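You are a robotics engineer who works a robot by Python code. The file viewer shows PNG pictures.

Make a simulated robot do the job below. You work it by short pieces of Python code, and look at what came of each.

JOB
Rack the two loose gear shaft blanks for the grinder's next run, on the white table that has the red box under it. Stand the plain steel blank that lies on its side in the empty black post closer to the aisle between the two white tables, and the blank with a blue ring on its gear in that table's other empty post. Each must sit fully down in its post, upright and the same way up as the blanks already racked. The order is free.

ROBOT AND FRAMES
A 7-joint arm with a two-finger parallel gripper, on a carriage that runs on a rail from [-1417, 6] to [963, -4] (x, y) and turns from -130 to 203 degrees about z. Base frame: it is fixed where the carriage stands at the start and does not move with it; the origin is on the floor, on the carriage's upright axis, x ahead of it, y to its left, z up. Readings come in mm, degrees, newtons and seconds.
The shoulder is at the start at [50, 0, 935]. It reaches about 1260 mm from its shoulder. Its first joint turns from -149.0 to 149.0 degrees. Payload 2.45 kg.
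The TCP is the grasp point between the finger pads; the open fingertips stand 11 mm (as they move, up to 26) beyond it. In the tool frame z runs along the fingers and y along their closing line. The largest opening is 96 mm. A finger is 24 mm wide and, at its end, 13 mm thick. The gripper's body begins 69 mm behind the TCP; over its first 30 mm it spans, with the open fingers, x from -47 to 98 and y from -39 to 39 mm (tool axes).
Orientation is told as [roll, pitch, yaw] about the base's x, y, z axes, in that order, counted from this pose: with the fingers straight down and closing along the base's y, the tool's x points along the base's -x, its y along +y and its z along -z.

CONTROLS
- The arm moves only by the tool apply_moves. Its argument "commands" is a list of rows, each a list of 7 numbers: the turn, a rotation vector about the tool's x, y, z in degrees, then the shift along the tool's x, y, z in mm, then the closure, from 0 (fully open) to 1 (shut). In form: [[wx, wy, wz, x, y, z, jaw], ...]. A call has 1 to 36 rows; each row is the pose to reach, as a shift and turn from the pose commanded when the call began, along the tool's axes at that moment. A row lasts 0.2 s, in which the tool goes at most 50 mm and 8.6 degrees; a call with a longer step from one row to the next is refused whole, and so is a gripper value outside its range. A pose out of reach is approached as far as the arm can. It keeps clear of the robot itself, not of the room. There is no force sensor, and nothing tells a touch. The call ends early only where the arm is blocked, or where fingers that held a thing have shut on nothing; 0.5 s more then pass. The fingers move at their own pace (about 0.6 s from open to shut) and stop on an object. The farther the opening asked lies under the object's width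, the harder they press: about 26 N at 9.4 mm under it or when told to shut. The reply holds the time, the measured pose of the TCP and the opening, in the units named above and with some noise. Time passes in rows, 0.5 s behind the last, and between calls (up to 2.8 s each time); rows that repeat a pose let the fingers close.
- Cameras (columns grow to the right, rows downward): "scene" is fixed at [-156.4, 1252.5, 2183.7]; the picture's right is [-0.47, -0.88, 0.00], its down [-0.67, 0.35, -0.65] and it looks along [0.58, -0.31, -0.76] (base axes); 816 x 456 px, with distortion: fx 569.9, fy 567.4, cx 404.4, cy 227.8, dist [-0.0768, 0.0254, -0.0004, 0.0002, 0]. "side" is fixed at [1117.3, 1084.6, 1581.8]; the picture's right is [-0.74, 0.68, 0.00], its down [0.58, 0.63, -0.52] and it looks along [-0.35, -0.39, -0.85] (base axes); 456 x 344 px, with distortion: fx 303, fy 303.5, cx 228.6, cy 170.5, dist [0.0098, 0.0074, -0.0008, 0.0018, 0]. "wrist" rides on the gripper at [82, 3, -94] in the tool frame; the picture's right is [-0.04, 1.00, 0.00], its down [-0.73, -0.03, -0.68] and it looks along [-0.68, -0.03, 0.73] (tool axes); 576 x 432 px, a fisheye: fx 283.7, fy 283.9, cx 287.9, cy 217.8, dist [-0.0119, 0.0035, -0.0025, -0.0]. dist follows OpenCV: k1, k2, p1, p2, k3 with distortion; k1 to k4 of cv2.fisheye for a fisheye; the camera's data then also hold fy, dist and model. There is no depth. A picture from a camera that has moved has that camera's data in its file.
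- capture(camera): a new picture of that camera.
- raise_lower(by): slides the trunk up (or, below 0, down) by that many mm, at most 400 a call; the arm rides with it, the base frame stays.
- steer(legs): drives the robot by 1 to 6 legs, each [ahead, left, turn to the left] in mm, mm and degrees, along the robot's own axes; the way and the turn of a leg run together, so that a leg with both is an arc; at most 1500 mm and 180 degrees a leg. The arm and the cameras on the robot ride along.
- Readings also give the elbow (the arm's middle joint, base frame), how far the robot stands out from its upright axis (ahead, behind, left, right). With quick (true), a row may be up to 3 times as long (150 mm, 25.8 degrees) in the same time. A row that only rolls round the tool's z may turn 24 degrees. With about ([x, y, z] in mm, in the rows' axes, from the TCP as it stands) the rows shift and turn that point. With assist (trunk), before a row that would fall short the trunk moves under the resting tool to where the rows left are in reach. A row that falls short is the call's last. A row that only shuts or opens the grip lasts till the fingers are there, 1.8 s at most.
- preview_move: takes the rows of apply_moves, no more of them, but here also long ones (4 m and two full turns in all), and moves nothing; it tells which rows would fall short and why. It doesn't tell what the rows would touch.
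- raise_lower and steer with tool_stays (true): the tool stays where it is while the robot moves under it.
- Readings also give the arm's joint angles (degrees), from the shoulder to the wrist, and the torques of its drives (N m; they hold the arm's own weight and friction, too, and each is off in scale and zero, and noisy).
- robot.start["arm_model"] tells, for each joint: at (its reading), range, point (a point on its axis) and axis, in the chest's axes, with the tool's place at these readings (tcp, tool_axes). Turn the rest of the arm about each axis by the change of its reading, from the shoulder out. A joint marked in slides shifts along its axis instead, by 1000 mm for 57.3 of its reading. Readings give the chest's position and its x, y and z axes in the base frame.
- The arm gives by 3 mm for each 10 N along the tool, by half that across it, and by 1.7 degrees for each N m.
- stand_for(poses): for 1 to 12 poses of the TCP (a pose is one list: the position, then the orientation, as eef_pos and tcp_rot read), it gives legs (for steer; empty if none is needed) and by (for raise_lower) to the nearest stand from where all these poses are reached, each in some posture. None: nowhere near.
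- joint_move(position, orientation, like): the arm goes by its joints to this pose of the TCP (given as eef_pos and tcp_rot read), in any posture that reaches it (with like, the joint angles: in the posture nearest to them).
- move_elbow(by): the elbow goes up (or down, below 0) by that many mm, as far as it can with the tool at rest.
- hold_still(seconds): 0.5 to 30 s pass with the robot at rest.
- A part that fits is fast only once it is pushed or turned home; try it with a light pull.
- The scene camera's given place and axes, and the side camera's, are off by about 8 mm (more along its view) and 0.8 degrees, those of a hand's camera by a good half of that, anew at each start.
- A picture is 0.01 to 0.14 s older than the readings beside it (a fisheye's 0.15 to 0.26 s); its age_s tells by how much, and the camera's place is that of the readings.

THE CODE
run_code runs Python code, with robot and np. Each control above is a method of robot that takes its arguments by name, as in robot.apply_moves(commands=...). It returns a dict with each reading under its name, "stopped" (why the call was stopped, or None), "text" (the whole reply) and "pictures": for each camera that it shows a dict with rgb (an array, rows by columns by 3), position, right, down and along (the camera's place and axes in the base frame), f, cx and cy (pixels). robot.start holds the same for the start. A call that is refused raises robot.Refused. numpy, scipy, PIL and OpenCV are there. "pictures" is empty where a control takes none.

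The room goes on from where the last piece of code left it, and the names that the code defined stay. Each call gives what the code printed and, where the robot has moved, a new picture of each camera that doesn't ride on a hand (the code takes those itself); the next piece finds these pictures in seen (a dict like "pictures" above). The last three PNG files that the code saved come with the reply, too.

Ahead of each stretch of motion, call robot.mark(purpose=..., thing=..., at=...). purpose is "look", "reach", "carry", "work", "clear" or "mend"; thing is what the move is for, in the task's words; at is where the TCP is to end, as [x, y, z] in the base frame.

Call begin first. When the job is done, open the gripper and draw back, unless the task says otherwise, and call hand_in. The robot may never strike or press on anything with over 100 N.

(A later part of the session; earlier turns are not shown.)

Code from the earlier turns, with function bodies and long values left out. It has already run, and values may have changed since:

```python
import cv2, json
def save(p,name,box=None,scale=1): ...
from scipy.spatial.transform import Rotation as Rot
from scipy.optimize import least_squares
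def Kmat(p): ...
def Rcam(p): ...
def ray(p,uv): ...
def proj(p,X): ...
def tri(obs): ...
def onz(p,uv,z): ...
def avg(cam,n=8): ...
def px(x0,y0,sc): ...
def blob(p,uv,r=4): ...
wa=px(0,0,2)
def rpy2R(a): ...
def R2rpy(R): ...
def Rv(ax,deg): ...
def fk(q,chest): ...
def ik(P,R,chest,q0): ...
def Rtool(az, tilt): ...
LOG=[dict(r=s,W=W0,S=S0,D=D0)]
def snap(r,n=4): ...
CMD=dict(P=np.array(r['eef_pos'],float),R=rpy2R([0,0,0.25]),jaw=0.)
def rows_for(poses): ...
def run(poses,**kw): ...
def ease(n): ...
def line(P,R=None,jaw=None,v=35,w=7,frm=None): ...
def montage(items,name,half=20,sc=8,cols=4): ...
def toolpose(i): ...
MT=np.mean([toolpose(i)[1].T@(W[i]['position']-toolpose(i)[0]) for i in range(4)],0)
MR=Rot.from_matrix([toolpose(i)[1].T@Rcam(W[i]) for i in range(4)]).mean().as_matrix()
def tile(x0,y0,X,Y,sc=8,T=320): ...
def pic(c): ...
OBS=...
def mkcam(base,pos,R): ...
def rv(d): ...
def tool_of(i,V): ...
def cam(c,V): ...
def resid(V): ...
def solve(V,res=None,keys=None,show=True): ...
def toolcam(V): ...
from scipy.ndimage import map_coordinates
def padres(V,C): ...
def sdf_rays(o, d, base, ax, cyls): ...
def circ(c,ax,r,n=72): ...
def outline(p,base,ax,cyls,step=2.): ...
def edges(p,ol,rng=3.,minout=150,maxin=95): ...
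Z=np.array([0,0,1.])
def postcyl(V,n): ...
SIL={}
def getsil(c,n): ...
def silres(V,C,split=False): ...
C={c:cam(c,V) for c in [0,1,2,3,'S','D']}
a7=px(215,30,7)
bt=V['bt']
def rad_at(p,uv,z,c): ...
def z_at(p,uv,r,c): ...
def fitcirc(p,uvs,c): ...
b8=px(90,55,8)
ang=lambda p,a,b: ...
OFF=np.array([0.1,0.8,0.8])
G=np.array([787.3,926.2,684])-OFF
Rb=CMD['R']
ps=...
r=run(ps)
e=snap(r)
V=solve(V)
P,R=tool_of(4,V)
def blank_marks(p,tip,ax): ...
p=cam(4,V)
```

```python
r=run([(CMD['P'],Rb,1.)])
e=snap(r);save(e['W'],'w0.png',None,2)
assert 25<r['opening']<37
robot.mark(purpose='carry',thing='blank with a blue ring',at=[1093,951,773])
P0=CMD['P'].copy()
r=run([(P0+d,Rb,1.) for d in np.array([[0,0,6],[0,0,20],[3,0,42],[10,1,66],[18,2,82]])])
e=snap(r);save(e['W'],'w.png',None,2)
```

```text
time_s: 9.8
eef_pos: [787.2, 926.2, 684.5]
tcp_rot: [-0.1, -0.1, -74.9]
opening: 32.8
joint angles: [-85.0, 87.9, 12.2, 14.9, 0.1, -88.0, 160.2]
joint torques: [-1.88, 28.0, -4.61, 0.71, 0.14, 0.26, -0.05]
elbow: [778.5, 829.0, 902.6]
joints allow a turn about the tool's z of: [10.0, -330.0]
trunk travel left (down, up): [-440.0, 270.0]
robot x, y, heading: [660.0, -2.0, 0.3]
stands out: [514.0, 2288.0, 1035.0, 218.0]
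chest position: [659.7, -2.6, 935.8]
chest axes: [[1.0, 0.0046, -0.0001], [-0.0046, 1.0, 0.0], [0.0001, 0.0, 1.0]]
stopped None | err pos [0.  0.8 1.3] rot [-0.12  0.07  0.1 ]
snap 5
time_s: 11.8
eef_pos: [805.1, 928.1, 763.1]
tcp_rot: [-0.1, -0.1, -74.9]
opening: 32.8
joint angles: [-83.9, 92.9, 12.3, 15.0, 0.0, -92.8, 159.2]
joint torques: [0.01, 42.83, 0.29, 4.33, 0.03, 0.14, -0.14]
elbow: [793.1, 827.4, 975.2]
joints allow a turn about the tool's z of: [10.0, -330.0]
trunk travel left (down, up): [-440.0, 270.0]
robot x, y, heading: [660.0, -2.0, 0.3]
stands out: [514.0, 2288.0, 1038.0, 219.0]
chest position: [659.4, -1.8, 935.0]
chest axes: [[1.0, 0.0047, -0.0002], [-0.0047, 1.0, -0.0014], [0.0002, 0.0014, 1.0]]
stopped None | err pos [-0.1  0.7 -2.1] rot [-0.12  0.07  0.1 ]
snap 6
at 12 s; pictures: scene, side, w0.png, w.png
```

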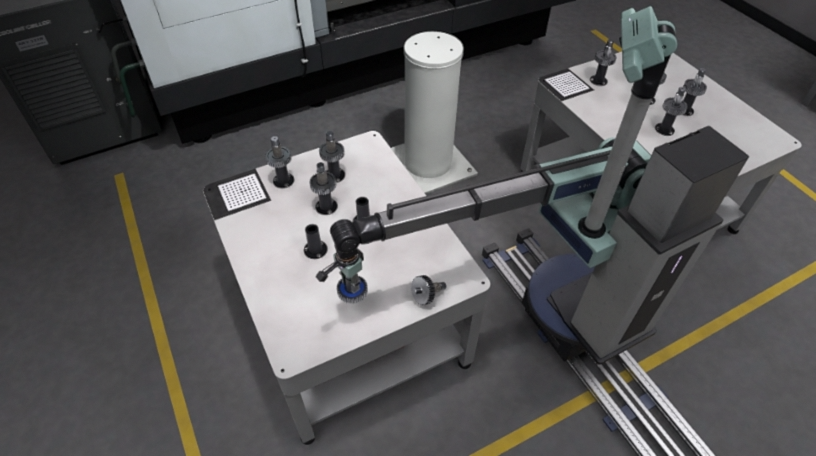

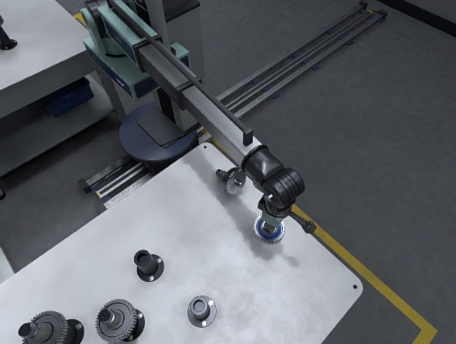

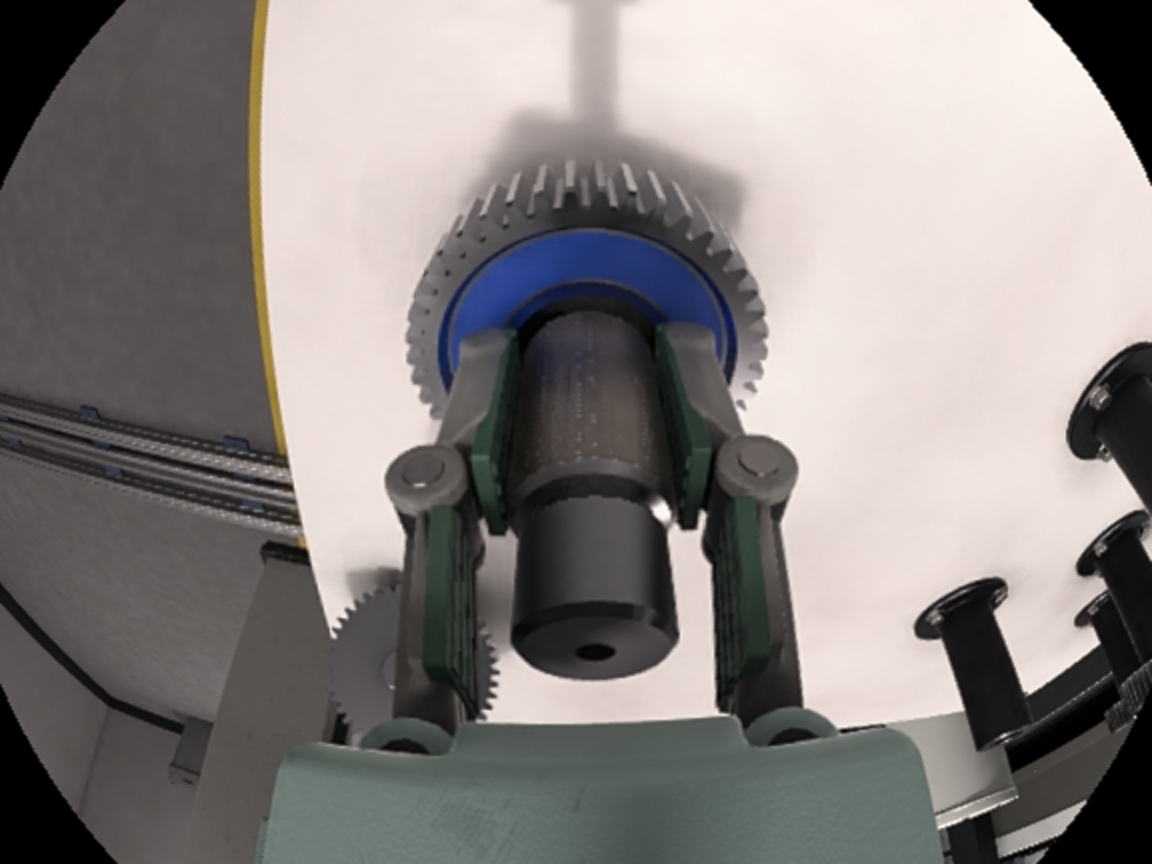

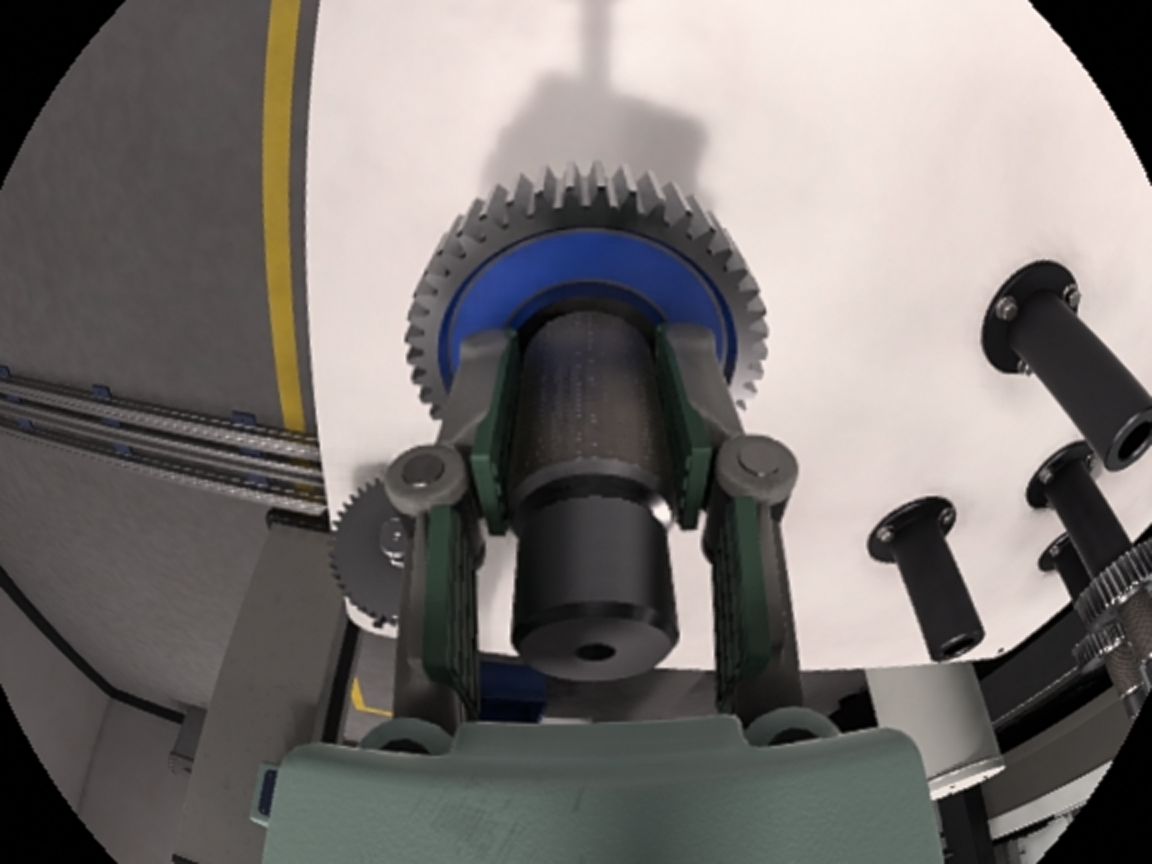

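```python
LAG={2:np.array([-59.2,115.3,-98.8,0,0,-43.25])/14,3:np.array([-45,87,-105,0,0,-32])/10,4:np.array([0,0,-12.8,0,0,0]),6:np.array([8,1,16,0,0,0.])}
def tool_of(i,V):
    w=LOG[i]['W'];R=Rcam(w)@MR.T;P=w['position']-R@MT
    P2,R2=toolpose(i);P=(P+P2)/2;R=Rot.from_rotvec(Rot.from_matrix(R2@R.T).as_rotvec()/2).as_matrix()@R
    d=V.get(f'f{i}',np.zeros(6))-V['lag'][0]*LAG.get(i,0);return P+d[:3],rv(d[3:])@R
V['lag']=np.array([.1])
for i in (5,6):
    V[f'f{i}']=np.zeros(6);getsil(i,'At');getsil(i,'Bt')
OBS.append(('h3',6,blob(pic(6),wa(1001,651),3),.5))
V=solve(V)
for i in (4,5,6): getsil(i,'At');getsil(i,'Bt')
V=solve(V,show=False)
print(V['Bt'],V['At'],V['bt'],V['W'],V['lag'])
for i in (4,5,6):
    P,R=tool_of(i,V);print('tip in tool',R.T@(V['bt']-P),P,R2rpy(R))
p=cam(4,V);q=cam(5,V)
montage([(p,(298,205),blank_marks(p,V['bt'],Z)),(q,(298,205),blank_marks(q,V['bt'],Z))],'c.png',half=140,sc=3,cols=2)
```

```text
cost 213.5779958000093 n 1223
S [ 2.22 -0.34  2.19 -0.27 -0.14 -0.66] +- [2.01 0.95 2.35 0.04 0.06 0.12]
D [ 1.31  1.93  0.75  0.06  0.19 -0.24] +- [3.46 2.97 1.99 0.17 0.19 0.14]
W [ 1.66 -3.    4.16 -0.    0.45  0.02] +- [0.53 0.22 1.09 0.05 0.07 0.07]
f0 [-0.03 -0.14 -0.02  0.01  0.04 -0.04] +- [0.29 0.3  0.29 0.07 0.05 0.06]
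f1 [-0.37  0.44  0.23  0.08  0.01  0.04] +- [0.34 0.37 0.3  0.06 0.06 0.06]
f2 [ 0.39 -0.2   0.04 -0.05  0.02  0.01] +- [0.3  0.27 0.25 0.05 0.05 0.06]
f3 [ 0.31 -0.86 -0.13 -0.    0.02  0.14] +- [0.25 0.32 0.26 0.05 0.05 0.06]
Bt [1093.58  949.51  717.45] +- [0.52 0.56 1.2 ]
At [1133.71  744.27  717.26] +- [0.6  0.6  1.21]
Ct [1269.63  836.19  818.71] +- [1.71 1.81 3.95]
h2 [ 703.14 1211.65  602.68] +- [1.22 1.04 1.28]
h3 [1563.48  497.9   602.84] +- [1.98 1.52 1.29]
st [740.49 744.36 664.08] +- [0.61 1.26 2.01]
h1 [703.25 499.16 602.66] +- [0.87 0.85 1.24]
bt [787.92 924.81 730.52] +- [0.32 0.53 1.14]
pad [ 12.14  49.16  11.08 -31.48  11.5   50.45] +- [0.22 0.35 0.93 0.99 0.21 0.35]
post [23.34 42.24  5.39] +- [0.13 0.17 0.29]
bias [-0.22 -0.26 -0.05] +- [0.08 0.07 0.09]
f4 [-0.07  0.05 -0.3  -0.09 -0.   -0.08] +- [0.23 0.25 0.29 0.06 0.06 0.05]
lag [0.11] +- [0.02]
f5 [-0.54  0.11 -0.37  0.01  0.21 -0.08] +- [0.37 0.26 0.35 0.06 0.08 0.06]
f6 [ 0.18  0.39  0.5  -0.   -0.09 -0.01] +- [0.27 0.28 0.38 0.05 0.08 0.05]
[1093.46  949.05  718.03] [1133.41  743.97  717.84] [788.05 924.58 731.1 ] [ 1.33 -2.88  3.8   0.    0.4   0.05] [0.12]
tip in tool [ -2.51   0.86 -46.53] [786.52 926.64 684.57] [ -0.11  -0.15 -75.  ]
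tip in tool [ -2.16  -0.27 -47.67] [787.53 926.62 683.43] [ -0.29  -0.08 -74.96]
tip in tool [  0.04 -17.22  30.87] [804.66 929.06 761.99] [  0.05  -0.1  -74.93]
at 12 s; pictures: c.png
```

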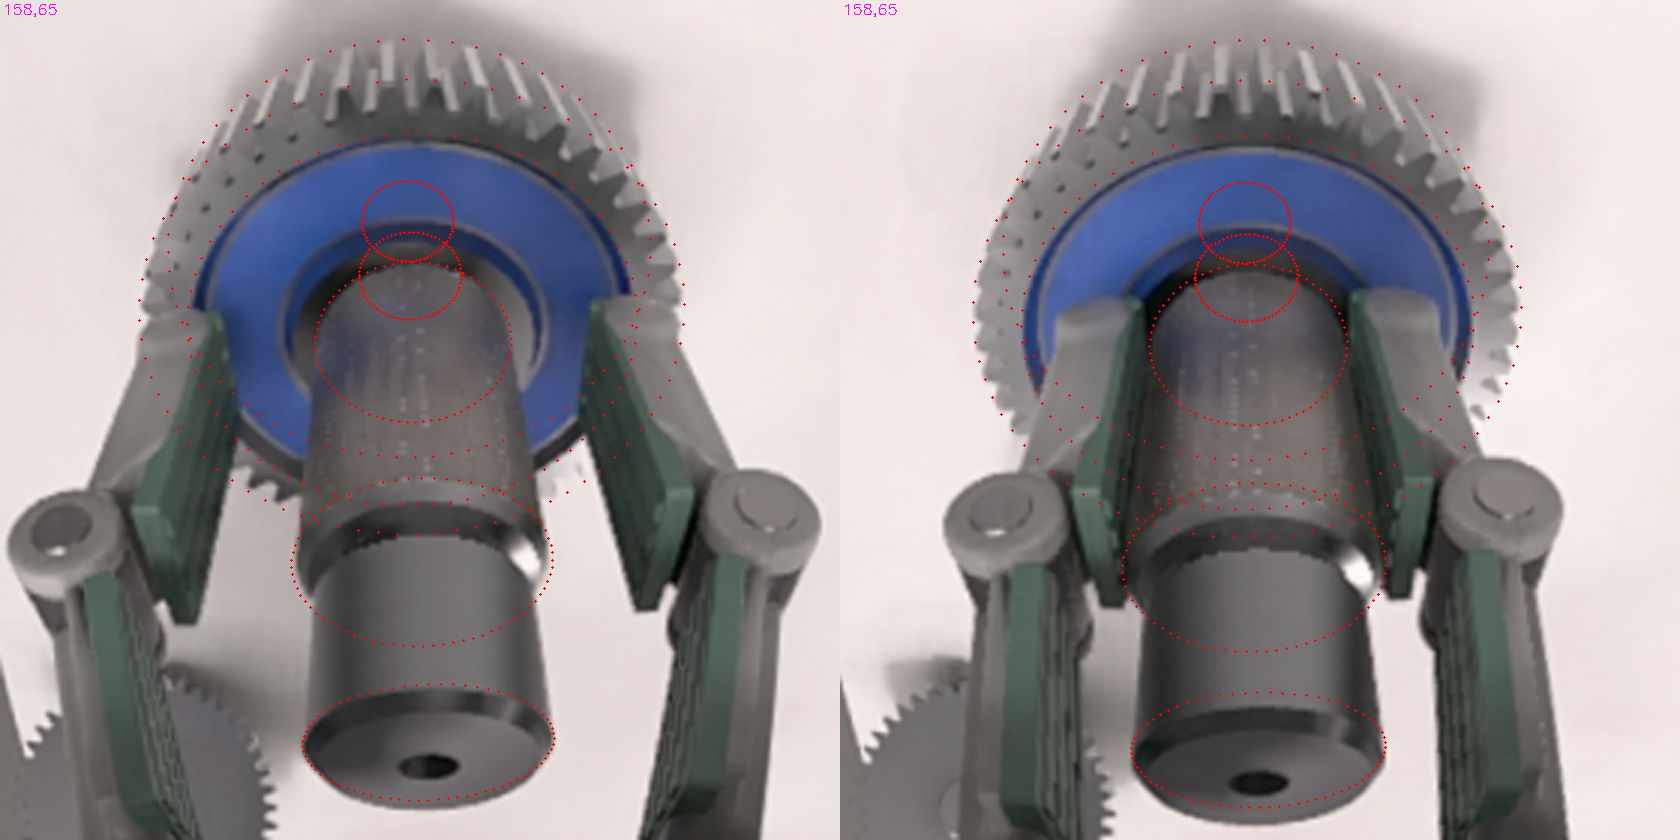

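```python
def ease(n):
    if n<4: return np.arange(1,n+1)/n
    w=np.ones(n);w[0]=.45;w[-2]=.55;w[-1]=.12;return np.cumsum(w)/w.sum()
def line(P,R=None,jaw=None,v=35,w=7,frm=None):
    P0,Ra,j0=frm if frm else (CMD['P'],CMD['R'],CMD['jaw'])
    R=Ra if R is None else R;jaw=j0 if jaw is None else jaw;P=np.array(P,float)
    rv_=Rot.from_matrix(R@Ra.T).as_rotvec()
    n=int(np.ceil(max(np.linalg.norm(P-P0)/v,np.degrees(np.linalg.norm(rv_))/w,1)))
    if n>=2:n+=2
    return [(P0+(P-P0)*u,Rot.from_rotvec(rv_*u).as_matrix()@Ra,j0+(jaw-j0)*u) for u in ease(n)]
def go(poses,name='w.png'):
    prev=poses[-2] if len(poses)>1 else (CMD['P'].copy(),CMD['R'],0)
    r=run(poses);e=snap(r);i=len(LOG)-1;e['cmd']=(CMD['P'].copy(),CMD['R'].copy())
    LAG[i]=np.r_[poses[-1][0]-prev[0],Rot.from_matrix(poses[-1][1]@prev[1].T).as_rotvec(degrees=True)]
    save(e['W'],name,None,2);return r
r=go(line([988,943,824],v=32))
V['f7']=np.zeros(6);getsil(7,'At');getsil(7,'Bt')
V=solve(V,show=False);getsil(7,'At');getsil(7,'Bt');V=solve(V)
```

```text
time_s: 14.0
eef_pos: [987.4, 942.4, 822.2]
tcp_rot: [-0.1, -0.1, -74.9]
opening: 32.8
joint angles: [-73.4, 96.2, 13.9, 16.4, 0.1, -96.2, 148.6]
joint torques: [-0.41, 44.9, 3.48, 7.51, -0.09, 0.23, -0.11]
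elbow: [958.4, 846.7, 1034.3]
joints allow a turn about the tool's z of: [20.0, -320.0]
trunk travel left (down, up): [-440.0, 270.0]
robot x, y, heading: [660.0, -2.0, 0.3]
stands out: [514.0, 2288.0, 1051.0, 219.0]
chest position: [659.6, -1.8, 935.0]
chest axes: [[1.0, 0.0047, -0.0005], [-0.0047, 1.0, -0.0014], [0.0005, 0.0014, 1.0]]
stopped None | err pos [-0.6 -0.6 -1.8] rot [-0.12  0.07  0.1 ]
snap 7
cost 301.7353192059941 n 1353
S [ 1.76 -0.21  1.63 -0.26 -0.1  -0.48] +- [1.12 0.88 1.34 0.03 0.04 0.11]
D [ 1.38  1.06  0.47  0.04  0.21 -0.04] +- [3.49 2.94 1.85 0.17 0.19 0.13]
W [ 1.97 -2.52  3.96 -0.01  0.26  0.16] +- [0.5  0.21 1.06 0.04 0.07 0.06]
f0 [0.14 0.14 0.06 0.05 0.05 0.07] +- [0.3  0.3  0.29 0.07 0.05 0.06]
f1 [-0.42  0.24  0.39  0.07  0.01  0.03] +- [0.35 0.31 0.33 0.06 0.06 0.06]
f2 [ 0.45 -0.38  0.18 -0.03 -0.01 -0.06] +- [0.31 0.29 0.25 0.05 0.05 0.06]
f3 [ 0.4  -0.99 -0.05  0.02 -0.02  0.1 ] +- [0.26 0.31 0.25 0.05 0.05 0.06]
Bt [1094.27  948.41  717.98] +- [0.43 0.52 1.16]
At [1133.53  742.91  717.82] +- [0.49 0.55 1.17]
Ct [1269.59  834.52  819.33] +- [1.67 1.78 3.92]
h2 [ 704.54 1211.72  602.85] +- [1.16 0.99 1.24]
h3 [1563.04  494.79  603.02] +- [1.79 1.39 1.25]
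st [740.16 744.57 664.64] +- [0.59 1.26 2.  ]
h1 [702.09 499.01 602.83] +- [0.79 0.8  1.21]
bt [788.19 924.72 730.94] +- [0.31 0.52 1.11]
pad [ 12.18  49.32  11.2  -31.49  11.55  50.62] +- [0.22 0.33 0.94 0.98 0.21 0.34]
post [23.49 42.44  5.69] +- [0.11 0.15 0.29]
bias [-0.31 -0.31 -0.1 ] +- [0.07 0.07 0.09]
f4 [ 0.09 -0.06 -0.25 -0.08 -0.01 -0.08] +- [0.23 0.25 0.28 0.06 0.06 0.05]
lag [0.13] +- [0.02]
f5 [-0.36 -0.01 -0.32  0.02  0.15 -0.08] +- [0.32 0.25 0.33 0.06 0.08 0.05]
f6 [ 0.39  0.21  0.81  0.02 -0.21 -0.  ] +- [0.29 0.25 0.51 0.05 0.1  0.05]
f7 [-0.5   0.48 -0.41 -0.    0.17 -0.  ] +- [0.33 0.3  0.32 0.06 0.09 0.06]
at 14 s; pictures: scene, side, w.png
```

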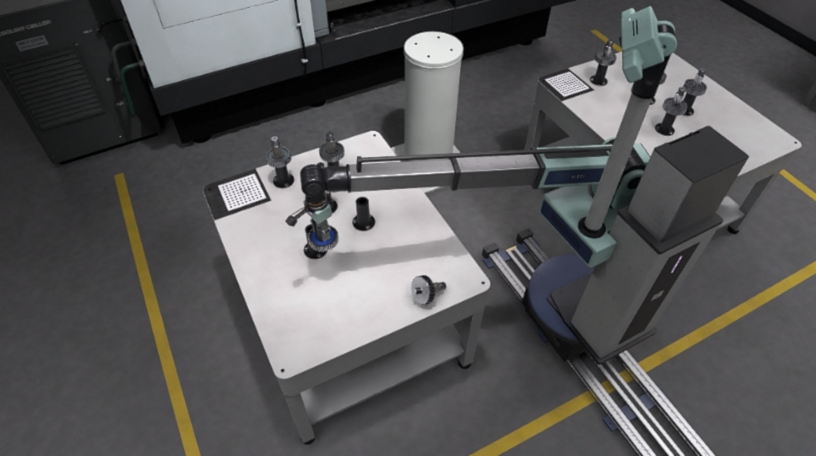

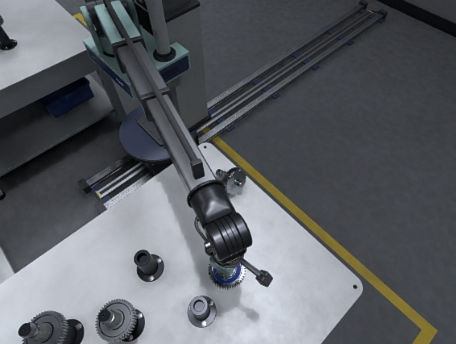

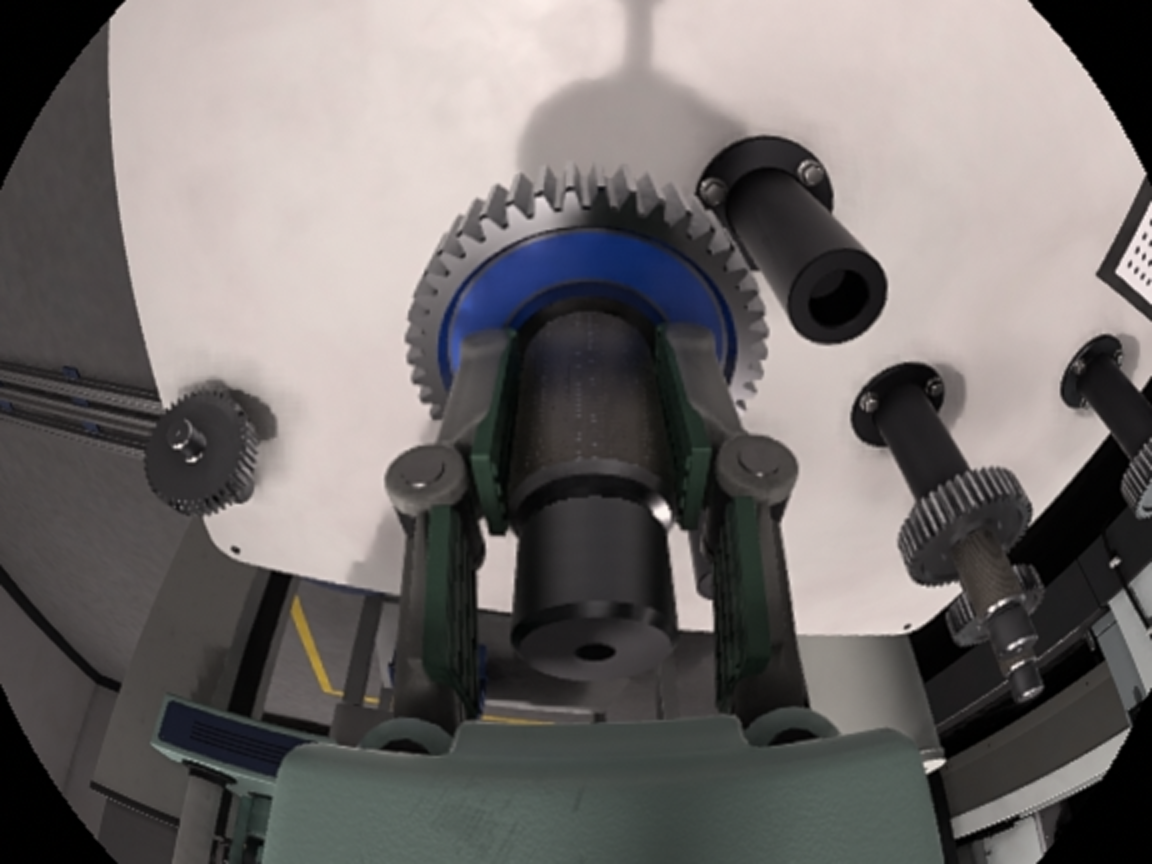

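```python
print(len(SIL[(7,'At')][0]));SIL.pop((7,'At'))
OBS+= [('h1',7,blob(pic(7),wa(235,550),5),.3),('h3',7,blob(pic(7),wa(907,627),3),.4),('Bt',7,wa(838,296),.7)]
V=solve(V,show=False)
for k in ['W','Bt','At','bt','lag','f7','h1']: print(k,V[k])
C={c:cam(c,V) for c in list(range(8))+['S','D']}
print({k:(len(v),round(float(v.std()*.5),2)) for k,v in silres(V,C,True).items()})
for n,c,uv,sg in OBS[-3:]: print(n,c,proj(cam(c,V),V[n])-uv)
def blue_edge(p,cen):
    im=p['rgb'].astype(float);b=(im[...,2]-im[...,0]);out=[]
    for a in np.radians(np.arange(0,360,4)):
        out.append(None)
    return b
def ring_pts(p,c,ax,r0=39,lim=None):
    im=p['rgb'].astype(float);g=(im[...,2]-im[...,0])/(im.sum(2)+30);out=[]
    A=proj(p,circ(c,ax,r0,90));B=proj(p,circ(c,ax,r0+1,90));ts=np.arange(-5,5.01,.1)
    for a,b in zip(A,B):
        n=(b-a)/np.linalg.norm(b-a);xy=a+np.outer(ts,n);pr=map_coordinates(g,[xy[:,1],xy[:,0]],order=1)
        if pr[:8].min()<.15 or pr[-8:].max()>.06: continue
        k=len(pr)-1-np.argmax(pr[::-1]>.13);out.append(a+n*ts[k])
    return np.array(out)
def ringfit(p,e,z):
    X=onz(p,e,z)[:,:2];o=least_squares(lambda x:np.linalg.norm(X-x[:2],axis=1)-x[2],[*X.mean(0),39],loss='cauchy',f_scale=.2);return o.x,np.median(abs(o.fun))
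for i in (3,4,5):
    e_=ring_pts(C[i],np.r_[V['bt'][:2],652.5],Z)
    for z in (651,653,655): print(i,z,len(e_),ringfit(C[i],e_,z))
print('tip5',onz(C[5],wa(595,651.5),V['bt'][2]))
print([ (tool_of(i,V)[0],R2rpy(tool_of(i,V)[1])) for i in (5,7)])
p=C[7]
montage([(p,(400,120),[((0,255,0),proj(p,np.vstack([circ(V['Bt'],Z,r_) for r_ in (13.3,23.3)]))),((255,0,0),SIL[(7,'Bt')][0])]),(p,(100,230),[((255,0,0),proj(p,V['st']))])],'c.png',half=60,sc=6,cols=2)
```

```text
27
W [ 1.61 -2.6   3.45  0.01  0.29  0.16]
Bt [1094.19  948.34  718.51]
At [1133.5   742.95  718.36]
bt [788.26 924.53 731.56]
lag [0.14]
f7 [-0.47  0.29 -0.96  0.07  0.1   0.  ]
h1 [702.39 498.8  603.58]
{(0, 'At'): (33, 0.68), (0, 'Bt'): (34, 0.11), (1, 'At'): (80, 0.13), (1, 'Bt'): (53, 0.11), (2, 'At'): (90, 0.12), (2, 'Bt'): (99, 0.17), (3, 'At'): (49, 0.13), (3, 'Bt'): (107, 0.12), ('S', 'At'): (38, 0.1), ('S', 'Bt'): (38, 0.1), ('D', 'At'): (38, 0.14), (4, 'At'): (83, 0.12), (4, 'Bt'): (62, 0.19), (5, 'At'): (80, 0.15), (5, 'Bt'): (62, 0.26), (6, 'At'): (105, 0.11), (6, 'Bt'): (116, 0.12), (7, 'Bt'): (104, 0.16)}
h1 7 [ 0.09 -0.52]
h3 7 [ 0.09 -0.  ]
Bt 7 [0.77 1.74]
3 651 64 (array([790.29, 925.01,  37.63]), np.float64(0.645860063189815))
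3 653 64 (array([790.22, 922.81,  38.82]), np.float64(1.1099033249854386))
3 655 64 (array([787.89, 923.68,  37.61]), np.float64(0.9631649114475991))
4 651 10 (array([785.27, 924.87,  35.9 ]), np.float64(0.31808227099450903))
4 653 10 (array([786.24, 925.32,  36.79]), np.float64(0.26899121218906785))
4 655 10 (array([784.63, 927.52,  34.75]), np.float64(0.3088223541859456))
Traceback (most recent call last):
  File "code21", line 26, in <module>
    for z in (651,653,655): print(i,z,len(e_),ringfit(C[i],e_,z))
                                              ~~~~~~~^^^^^^^^^^^
  File "code21", line 23, in ringfit
    X=onz(p,e,z)[:,:2];o=least_squares(lambda x:np.linalg.norm(X-x[:2],axis=1)-x[2],[*X.mean(0),39],loss='cauchy',f_scale=.2);return o.x,np.median(abs(o.fun))
      ~~~^^^^^^^
  File "code2", line 32, in onz
    d=ray(p,uv); return p['position']+d*((z-p['position'][2])/d[...,2])[...,None]
  File "code2", line 13, in ray
    n=n.reshape(-1,2); d=np.c_[n,np.ones(len(n))]@Rcam(p).T
      ^^^^^^^^^
AttributeError: 'NoneType' object has no attribute 'reshape'
at 14 s; pictures: none, as the robot has not moved
```

```python
for dz in (0,.5,1,1.5): print('tip5',onz(C[5],wa(595,651.5),V['bt'][2]+dz))
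print([ (tool_of(i,V)[0],R2rpy(tool_of(i,V)[1])) for i in (5,7)])
p=C[7]
montage([(p,(400,120),[((0,255,0),proj(p,np.vstack([circ(V['Bt'],Z,r_) for r_ in (13.3,23.3)]))),((255,0,0),SIL[(7,'Bt')][0])]),(p,(100,230),[((255,0,0),proj(p,V['st']))])],'c.png',half=60,sc=6,cols=2)
def blank_marks(p,tip,ax):
    return [((255,0,0),proj(p,np.vstack([circ(tip-ax*h,ax,r_) for h,r_ in [(1,13.8),(28,16.7),(78,16.7),(78,38.5),(78,47.2),(102,47.2),(102,10),(127,10)]])))]
montage([(C[3],(286,110),blank_marks(C[3],V['bt'],Z)),(C[4],(298,170),blank_marks(C[4],V['bt'],Z)),(C[5],(298,170),blank_marks(C[5],V['bt']+[0,0,1],Z))],'d.png',half=100,sc=3,cols=3)
```

```text
tip5 [788.81 922.33 731.56]
tip5 [788.54 923.35 732.06]
tip5 [788.27 924.37 732.56]
tip5 [788.   925.38 733.06]
[(array([787.71, 926.53, 683.58]), array([ -0.27,  -0.08, -74.96])), (array([986.65, 943.27, 822.25]), array([ -0.17,  -0.01, -74.91]))]
at 14 s; pictures: c.png, d.png
```

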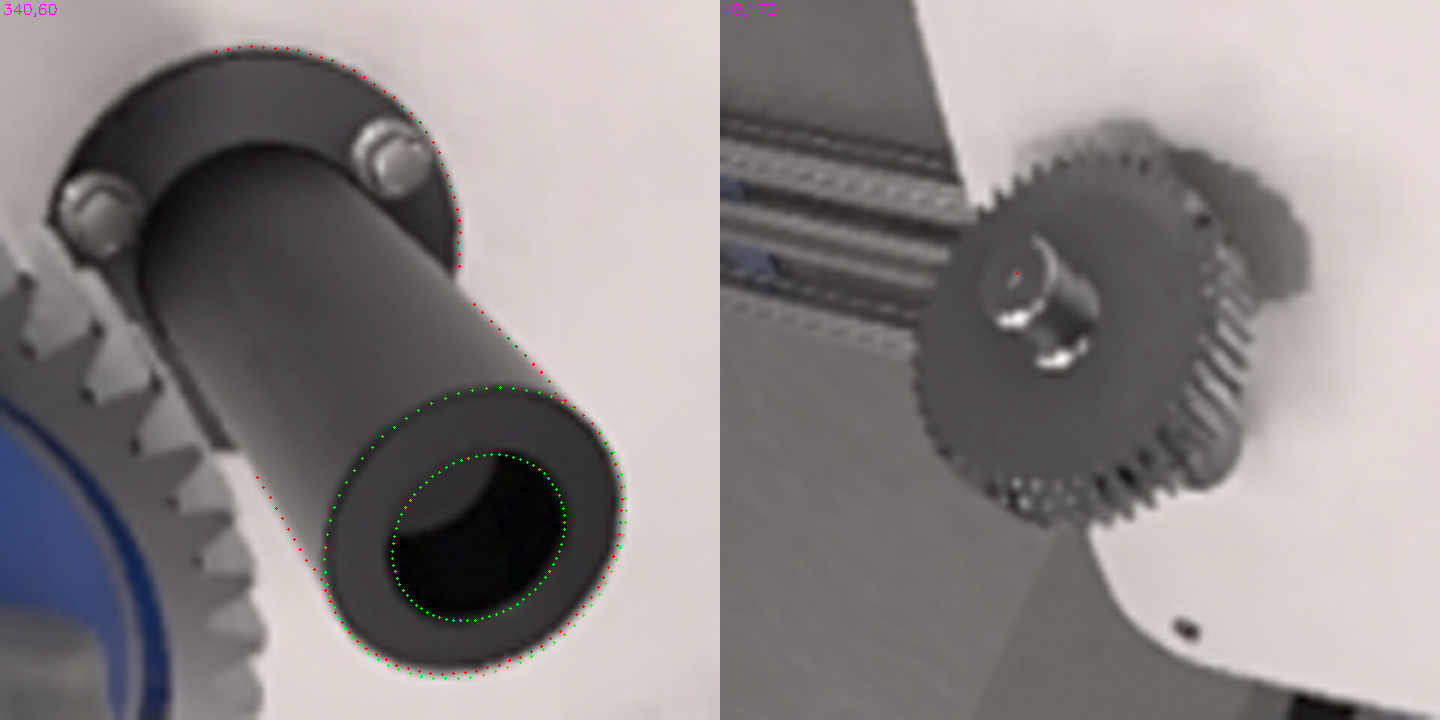

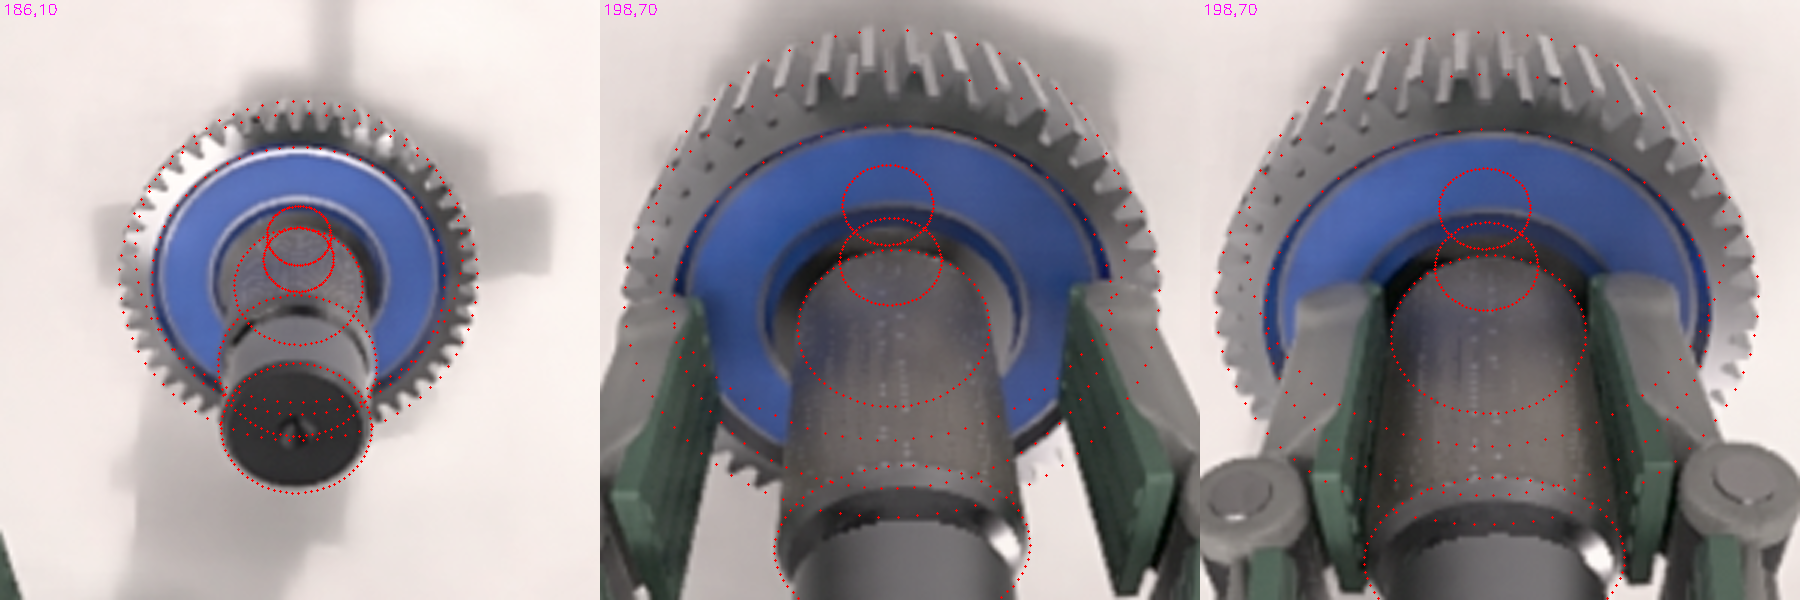

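```python
t6=px(340,60,6)
for z in (700,697,694,691,688): print(z,[round(rad_at(C[7],t6(*u),z,V['Bt']),1) for u in [(410,536),(450,522),(480,497),(498,465)]])
T=np.array([1094.6,950.1])
ps=[(np.array(q,float),Rb,1.) for q in [[1000,943.8,824],[1025,945.5,824],[1052,947.3,823],[1075,948.8,821],[1089,949.7,817],[*T,812],[*T,806],[*T,801],[*T,796],[*T,793],[*T,792]]]
r=go(ps)
print(cv2.phaseCorrelate(pic(7)['rgb'][290:345,262:334].mean(2),pic(8)['rgb'][290:345,262:334].mean(2)))
```

```text
700 [np.float64(10.2), np.float64(8.6), np.float64(9.0), np.float64(10.7)]
697 [np.float64(11.7), np.float64(10.8), np.float64(11.0), np.float64(12.0)]
694 [np.float64(13.4), np.float64(13.0), np.float64(13.1), np.float64(13.6)]
691 [np.float64(15.2), np.float64(15.2), np.float64(15.3), np.float64(15.3)]
688 [np.float64(17.1), np.float64(17.4), np.float64(17.5), np.float64(17.2)]
time_s: 16.7
eef_pos: [1094.6, 951.0, 790.1]
tcp_rot: [-0.1, 0.0, -74.9]
opening: 32.8
joint angles: [-67.8, 94.1, 15.6, 17.0, 0.0, -94.1, 143.0]
joint torques: [-0.45, 46.98, 1.58, 5.18, 0.0, 0.22, -0.1]
elbow: [1058.1, 857.0, 1002.7]
joints allow a turn about the tool's z of: [30.0, -310.0]
trunk travel left (down, up): [-440.0, 270.0]
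robot x, y, heading: [660.0, -2.0, 0.3]
stands out: [514.0, 2288.0, 1058.0, 219.0]
chest position: [659.7, -1.8, 935.0]
chest axes: [[1.0, 0.0046, -0.0006], [-0.0046, 1.0, -0.0014], [0.0006, 0.0014, 1.0]]
stopped None | err pos [ 0.   0.9 -1.9] rot [-0.03  0.1   0.1 ]
snap 8
((0.050608429357545504, -0.025957123149346728), 0.8764679939573816)
at 17 s; pictures: scene, side, w.png
```

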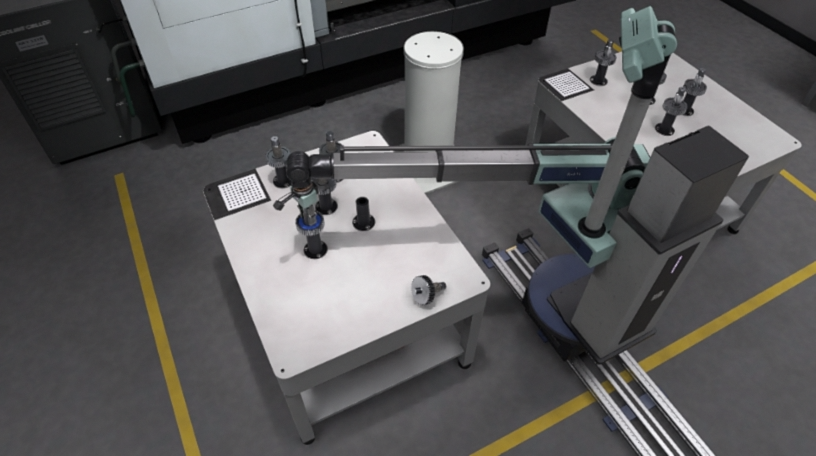

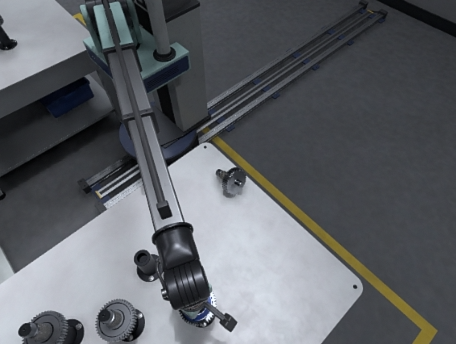

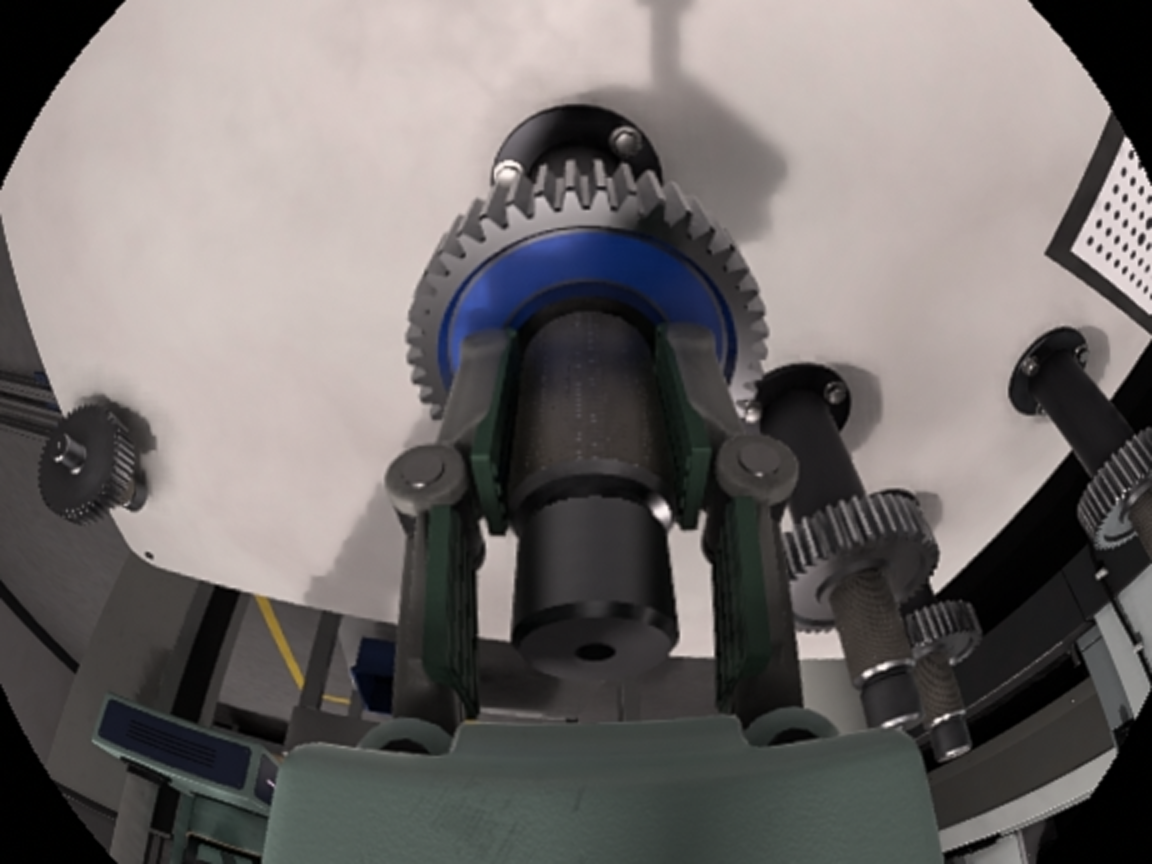

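```python
T=np.array([1094.3,950.0])
r=go([(np.array([*T,z]),Rb,1.) for z in [787,781,776,773,771.5,771]])
print(cv2.phaseCorrelate(pic(8)['rgb'][290:345,262:334].mean(2),pic(9)['rgb'][290:345,262:334].mean(2)))
```

```text
time_s: 18.0
eef_pos: [1093.3, 950.2, 772.7]
tcp_rot: [-0.1, 0.0, -74.9]
opening: 32.8
joint angles: [-67.8, 93.1, 15.6, 17.0, 0.1, -93.1, 143.0]
joint torques: [-0.66, 41.85, 1.46, 5.64, -0.07, 0.56, -0.07]
elbow: [1056.3, 856.8, 987.3]
joints allow a turn about the tool's z of: [30.0, -310.0]
trunk travel left (down, up): [-440.0, 270.0]
robot x, y, heading: [660.0, -2.0, 0.3]
stands out: [514.0, 2288.0, 1058.0, 219.0]
chest position: [659.6, -2.1, 935.1]
chest axes: [[1.0, 0.0046, -0.0005], [-0.0046, 1.0, -0.001], [0.0005, 0.001, 1.0]]
stopped None | err pos [-1.   0.2  1.7] rot [-0.03  0.1   0.1 ]
snap 9
((0.005709418236826025, -0.16897728671311896), 0.4350705089634428)
at 18 s; pictures: scene, side, w.png
```

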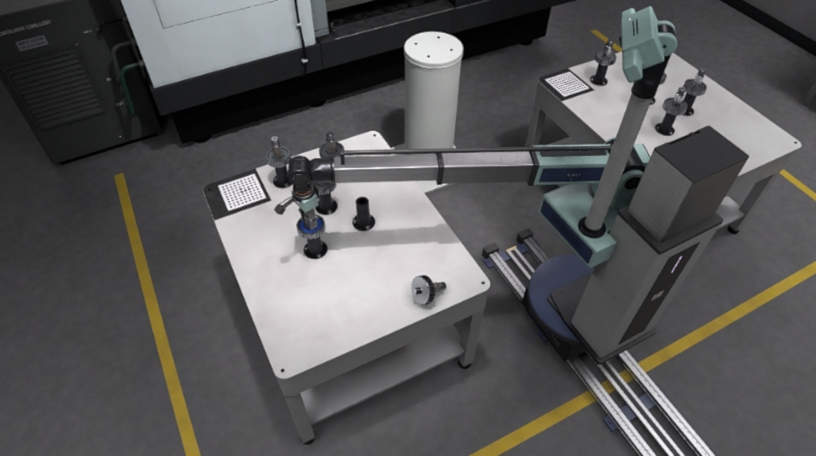

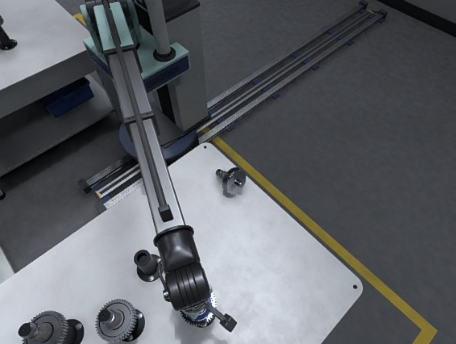

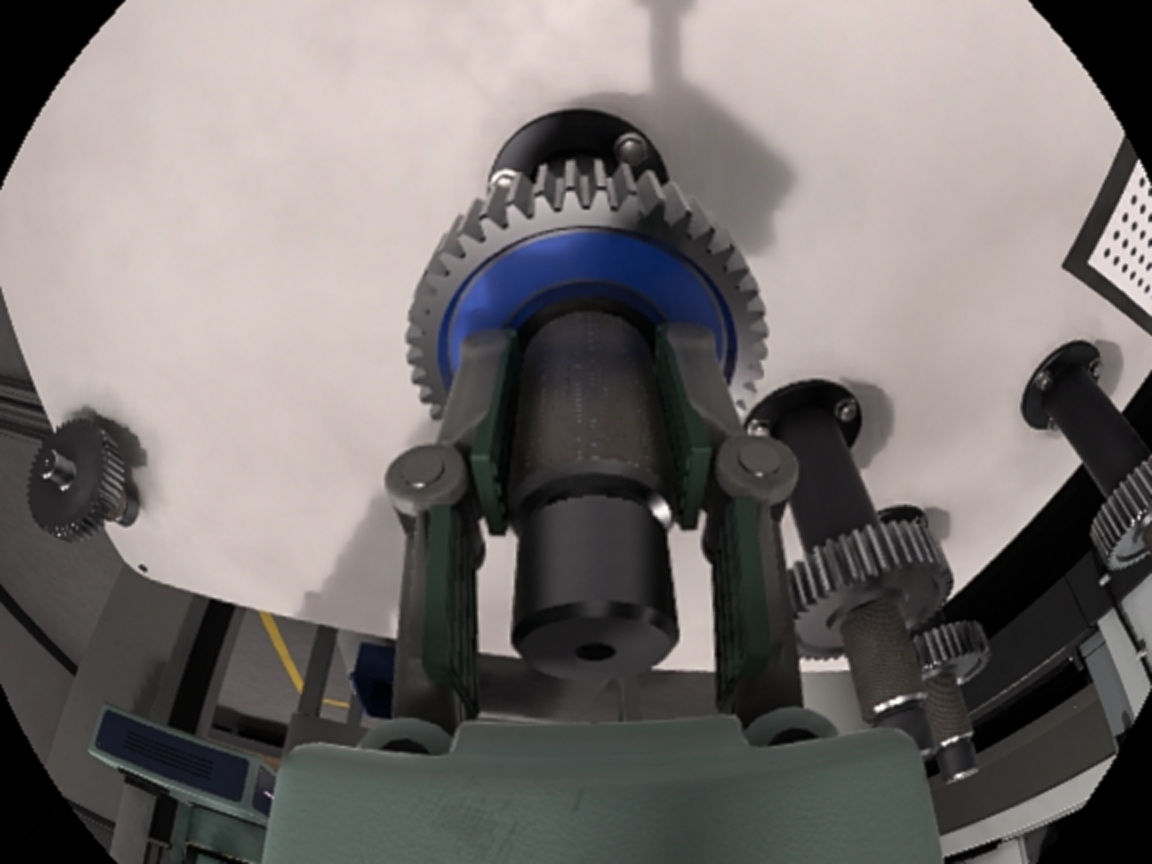

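```python
for i in (8,9): V[f'f{i}']=np.zeros(6)
OBS+=[('h1',8,blob(pic(8),wa(149,555),4),.3),('h1',9,blob(pic(9),wa(143,568),4),.4),('st',7,px(40,170,6)(1015-720,277),.6)]
V=solve(V,show=False)
C={c:cam(c,V) for c in list(range(10))+['S','D']}
print(V['st'],V['At'],V['h1'])
BL=[(0,24.5,10,1.),(24.5,49.5,46.5,1.),(49.5,101,16.7,1),(101,128,13.8,1.2)]
def axis(az,el): az,el=np.radians([az,el]);return np.array([np.cos(el)*np.cos(az),np.cos(el)*np.sin(az),np.sin(el)])
def show_blank(frames,st,ax,name,half=45,sc=5,cols=3):
    montage([(C[c],proj(C[c],st+ax*55),[((255,0,0),[q for q,_ in outline(C[c],st,ax,BL)]),((0,255,0),proj(C[c],np.vstack([circ(st,ax,10,24),circ(st+ax*24.5,ax,10,24),circ(st+ax*24.5,ax,47,48)])))]) for c in frames],name,half=half,sc=sc,cols=cols)
a0=axis(-86.5,-23.3)
show_blank([0,2,7,8,'S','D'],V['st'],a0,'c.png')
```

```text
[740.33 744.33 665.43] [1133.49  742.95  718.36] [702.28 498.83 603.58]
at 18 s; pictures: c.png
```

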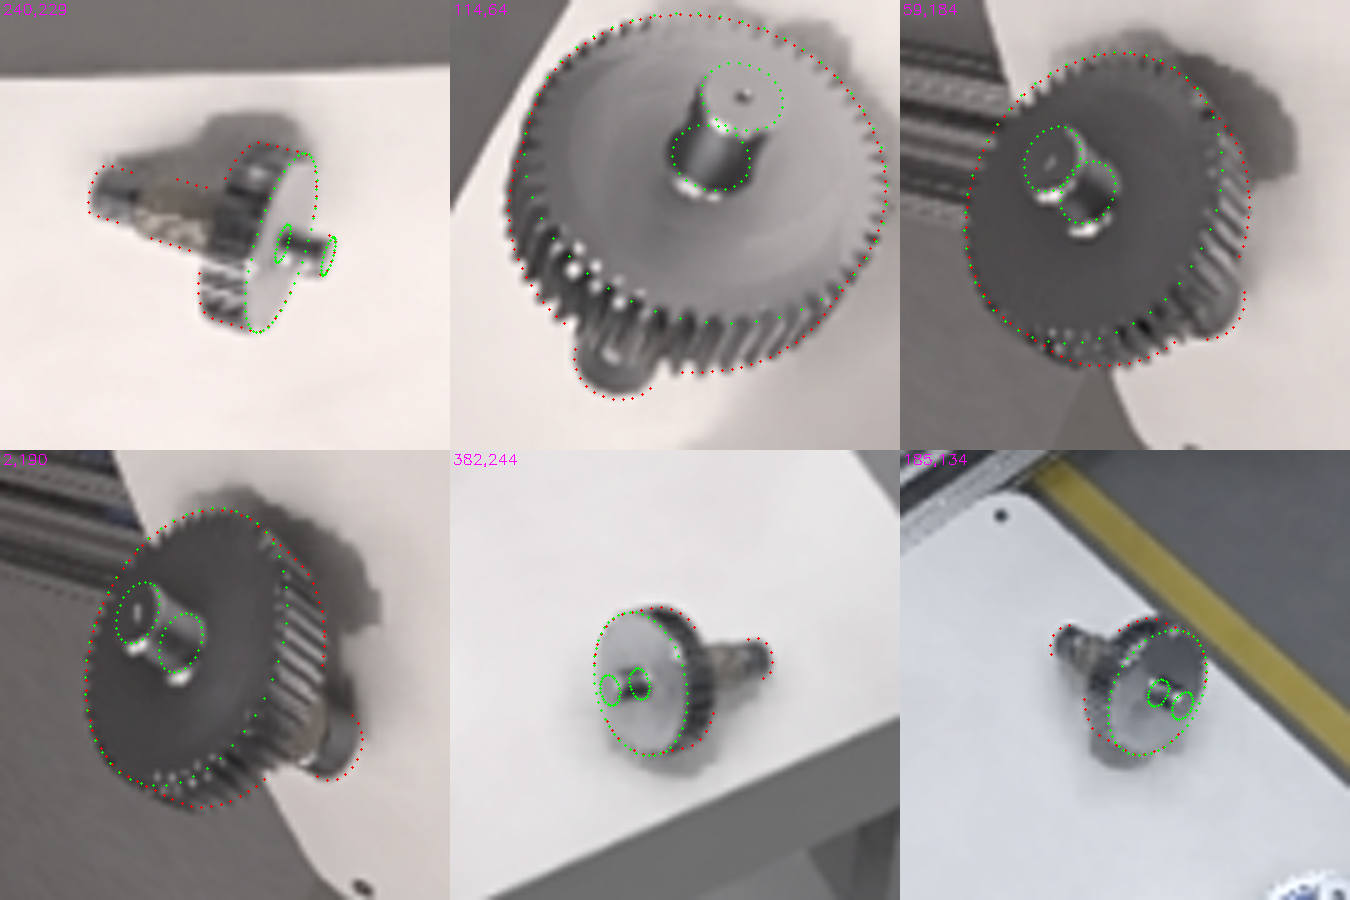

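```python
tc=toolcam(V)
def onx(uv,x): d=ray(tc,uv);return tc['position']+d*(x-tc['position'][0])/d[0]
print('tip corners',[onx(wa(*u),11.8) for u in [(517,331),(657,325),(466,340),(712,333)]])
for x in (12,14,16,18,20): print(x,[onx(wa(*u),x)[1:] for u in [(423,470),(757,460),(357,482),(826,466),(244,535),(941,514)]])
a0=axis(-86.9,-23.3);st0=V['st']+[0,0,.4]
beta=18;Rg=Rtool(93.1,23.3+beta);hg=49.5+12*np.cos(np.radians(beta))+25*np.sin(np.radians(beta))+1
Pg=st0+a0*hg;print(hg,Pg,Rg.T@a0)
ch=np.array([659.7,-2.6,935.8])
Ppre=Pg-Rg[:,2]*75
q=ik(Ppre,Rg,ch,[-80,80,3,3,20,-30,150]);print(Ppre,q)
q=ik(Pg,Rg,ch,q);print(q)
PA=np.array([1133.5,743,790])
for u in np.linspace(0,1,9):
    R=Rtool(93.1+86.9*u,41.3-113.3*u);P=Pg+[0,0,40]+(PA-Pg-[0,0,40])*u
    q=ik(P,R,ch,q);print(round(u,2),q,R@Rg.T@a0)
```

```text
tip corners [array([ 11.8 , -16.53,  25.29]), array([11.8 , 16.96, 25.94]), array([ 11.8 , -28.56,  22.49]), array([11.8 , 29.71, 22.07])]
12 [array([-30.38, -20.26]), array([ 29.96, -20.4 ]), array([-42.8 , -23.02]), array([ 43.04, -22.72]), array([-62.86, -36.06]), array([ 62.83, -36.2 ])]
14 [array([-29.53, -22.21]), array([ 29.11, -22.34]), array([-41.61, -24.89]), array([ 41.82, -24.6 ]), array([-61.11, -37.56]), array([ 61.06, -37.7 ])]
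16 [array([-28.69, -24.16]), array([ 28.27, -24.29]), array([-40.41, -26.76]), array([ 40.6 , -26.48]), array([-59.35, -39.07]), array([ 59.29, -39.21])]
18 [array([-27.84, -26.11]), array([ 27.42, -26.23]), array([-39.22, -28.63]), array([ 39.39, -28.36]), array([-57.59, -40.58]), array([ 57.52, -40.71])]
20 [array([-27.  , -28.06]), array([ 26.57, -28.18]), array([-38.02, -30.51]), array([ 38.17, -30.24]), array([-55.83, -42.08]), array([ 55.74, -42.21])]
69.63810305491553 [743.78 680.46 638.28] [-0.95 -0.   -0.31]
[746.46 631.04 694.63] [-84.83  80.96   1.12   1.12   8.43 -40.26 167.31]
[-85.59  76.03   2.82   2.82   8.58 -35.28 167.31]
0.0 [-85.59  80.08   2.59   2.59   7.82 -39.29 168.27] [ 0.05 -0.92 -0.4 ]
0.12 [-79.85  85.2    4.2    4.2   12.33 -60.7  152.17] [ 0.24 -0.96 -0.16]
0.25 [-76.94  88.42   6.08   6.08   8.09 -78.23 141.17] [ 0.42 -0.9   0.09]
0.38 [-75.96  90.07   7.79   7.79  -0.91 -90.84 130.27] [ 0.55 -0.77  0.33]
0.5 [-76.05  90.53   9.07   9.07 -13.46 -98.01 118.49] [ 0.61 -0.57  0.55]
0.62 [-76.46  90.06   9.8    9.8  -28.16 -99.31 106.7 ] [ 0.57 -0.36  0.74]
0.75 [-76.58  88.79   9.96   9.96 -43.3  -94.85  96.86] [ 0.44 -0.18  0.88]
0.88 [-75.83  86.81   9.68   9.68 -57.97 -85.5   90.94] [ 0.24 -0.05  0.97]
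1.0 [-73.71  84.2    9.19   9.19 -72.92 -72.75  90.59] [-0. -0.  1.]
at 18 s; pictures: none, as the robot has not moved
```

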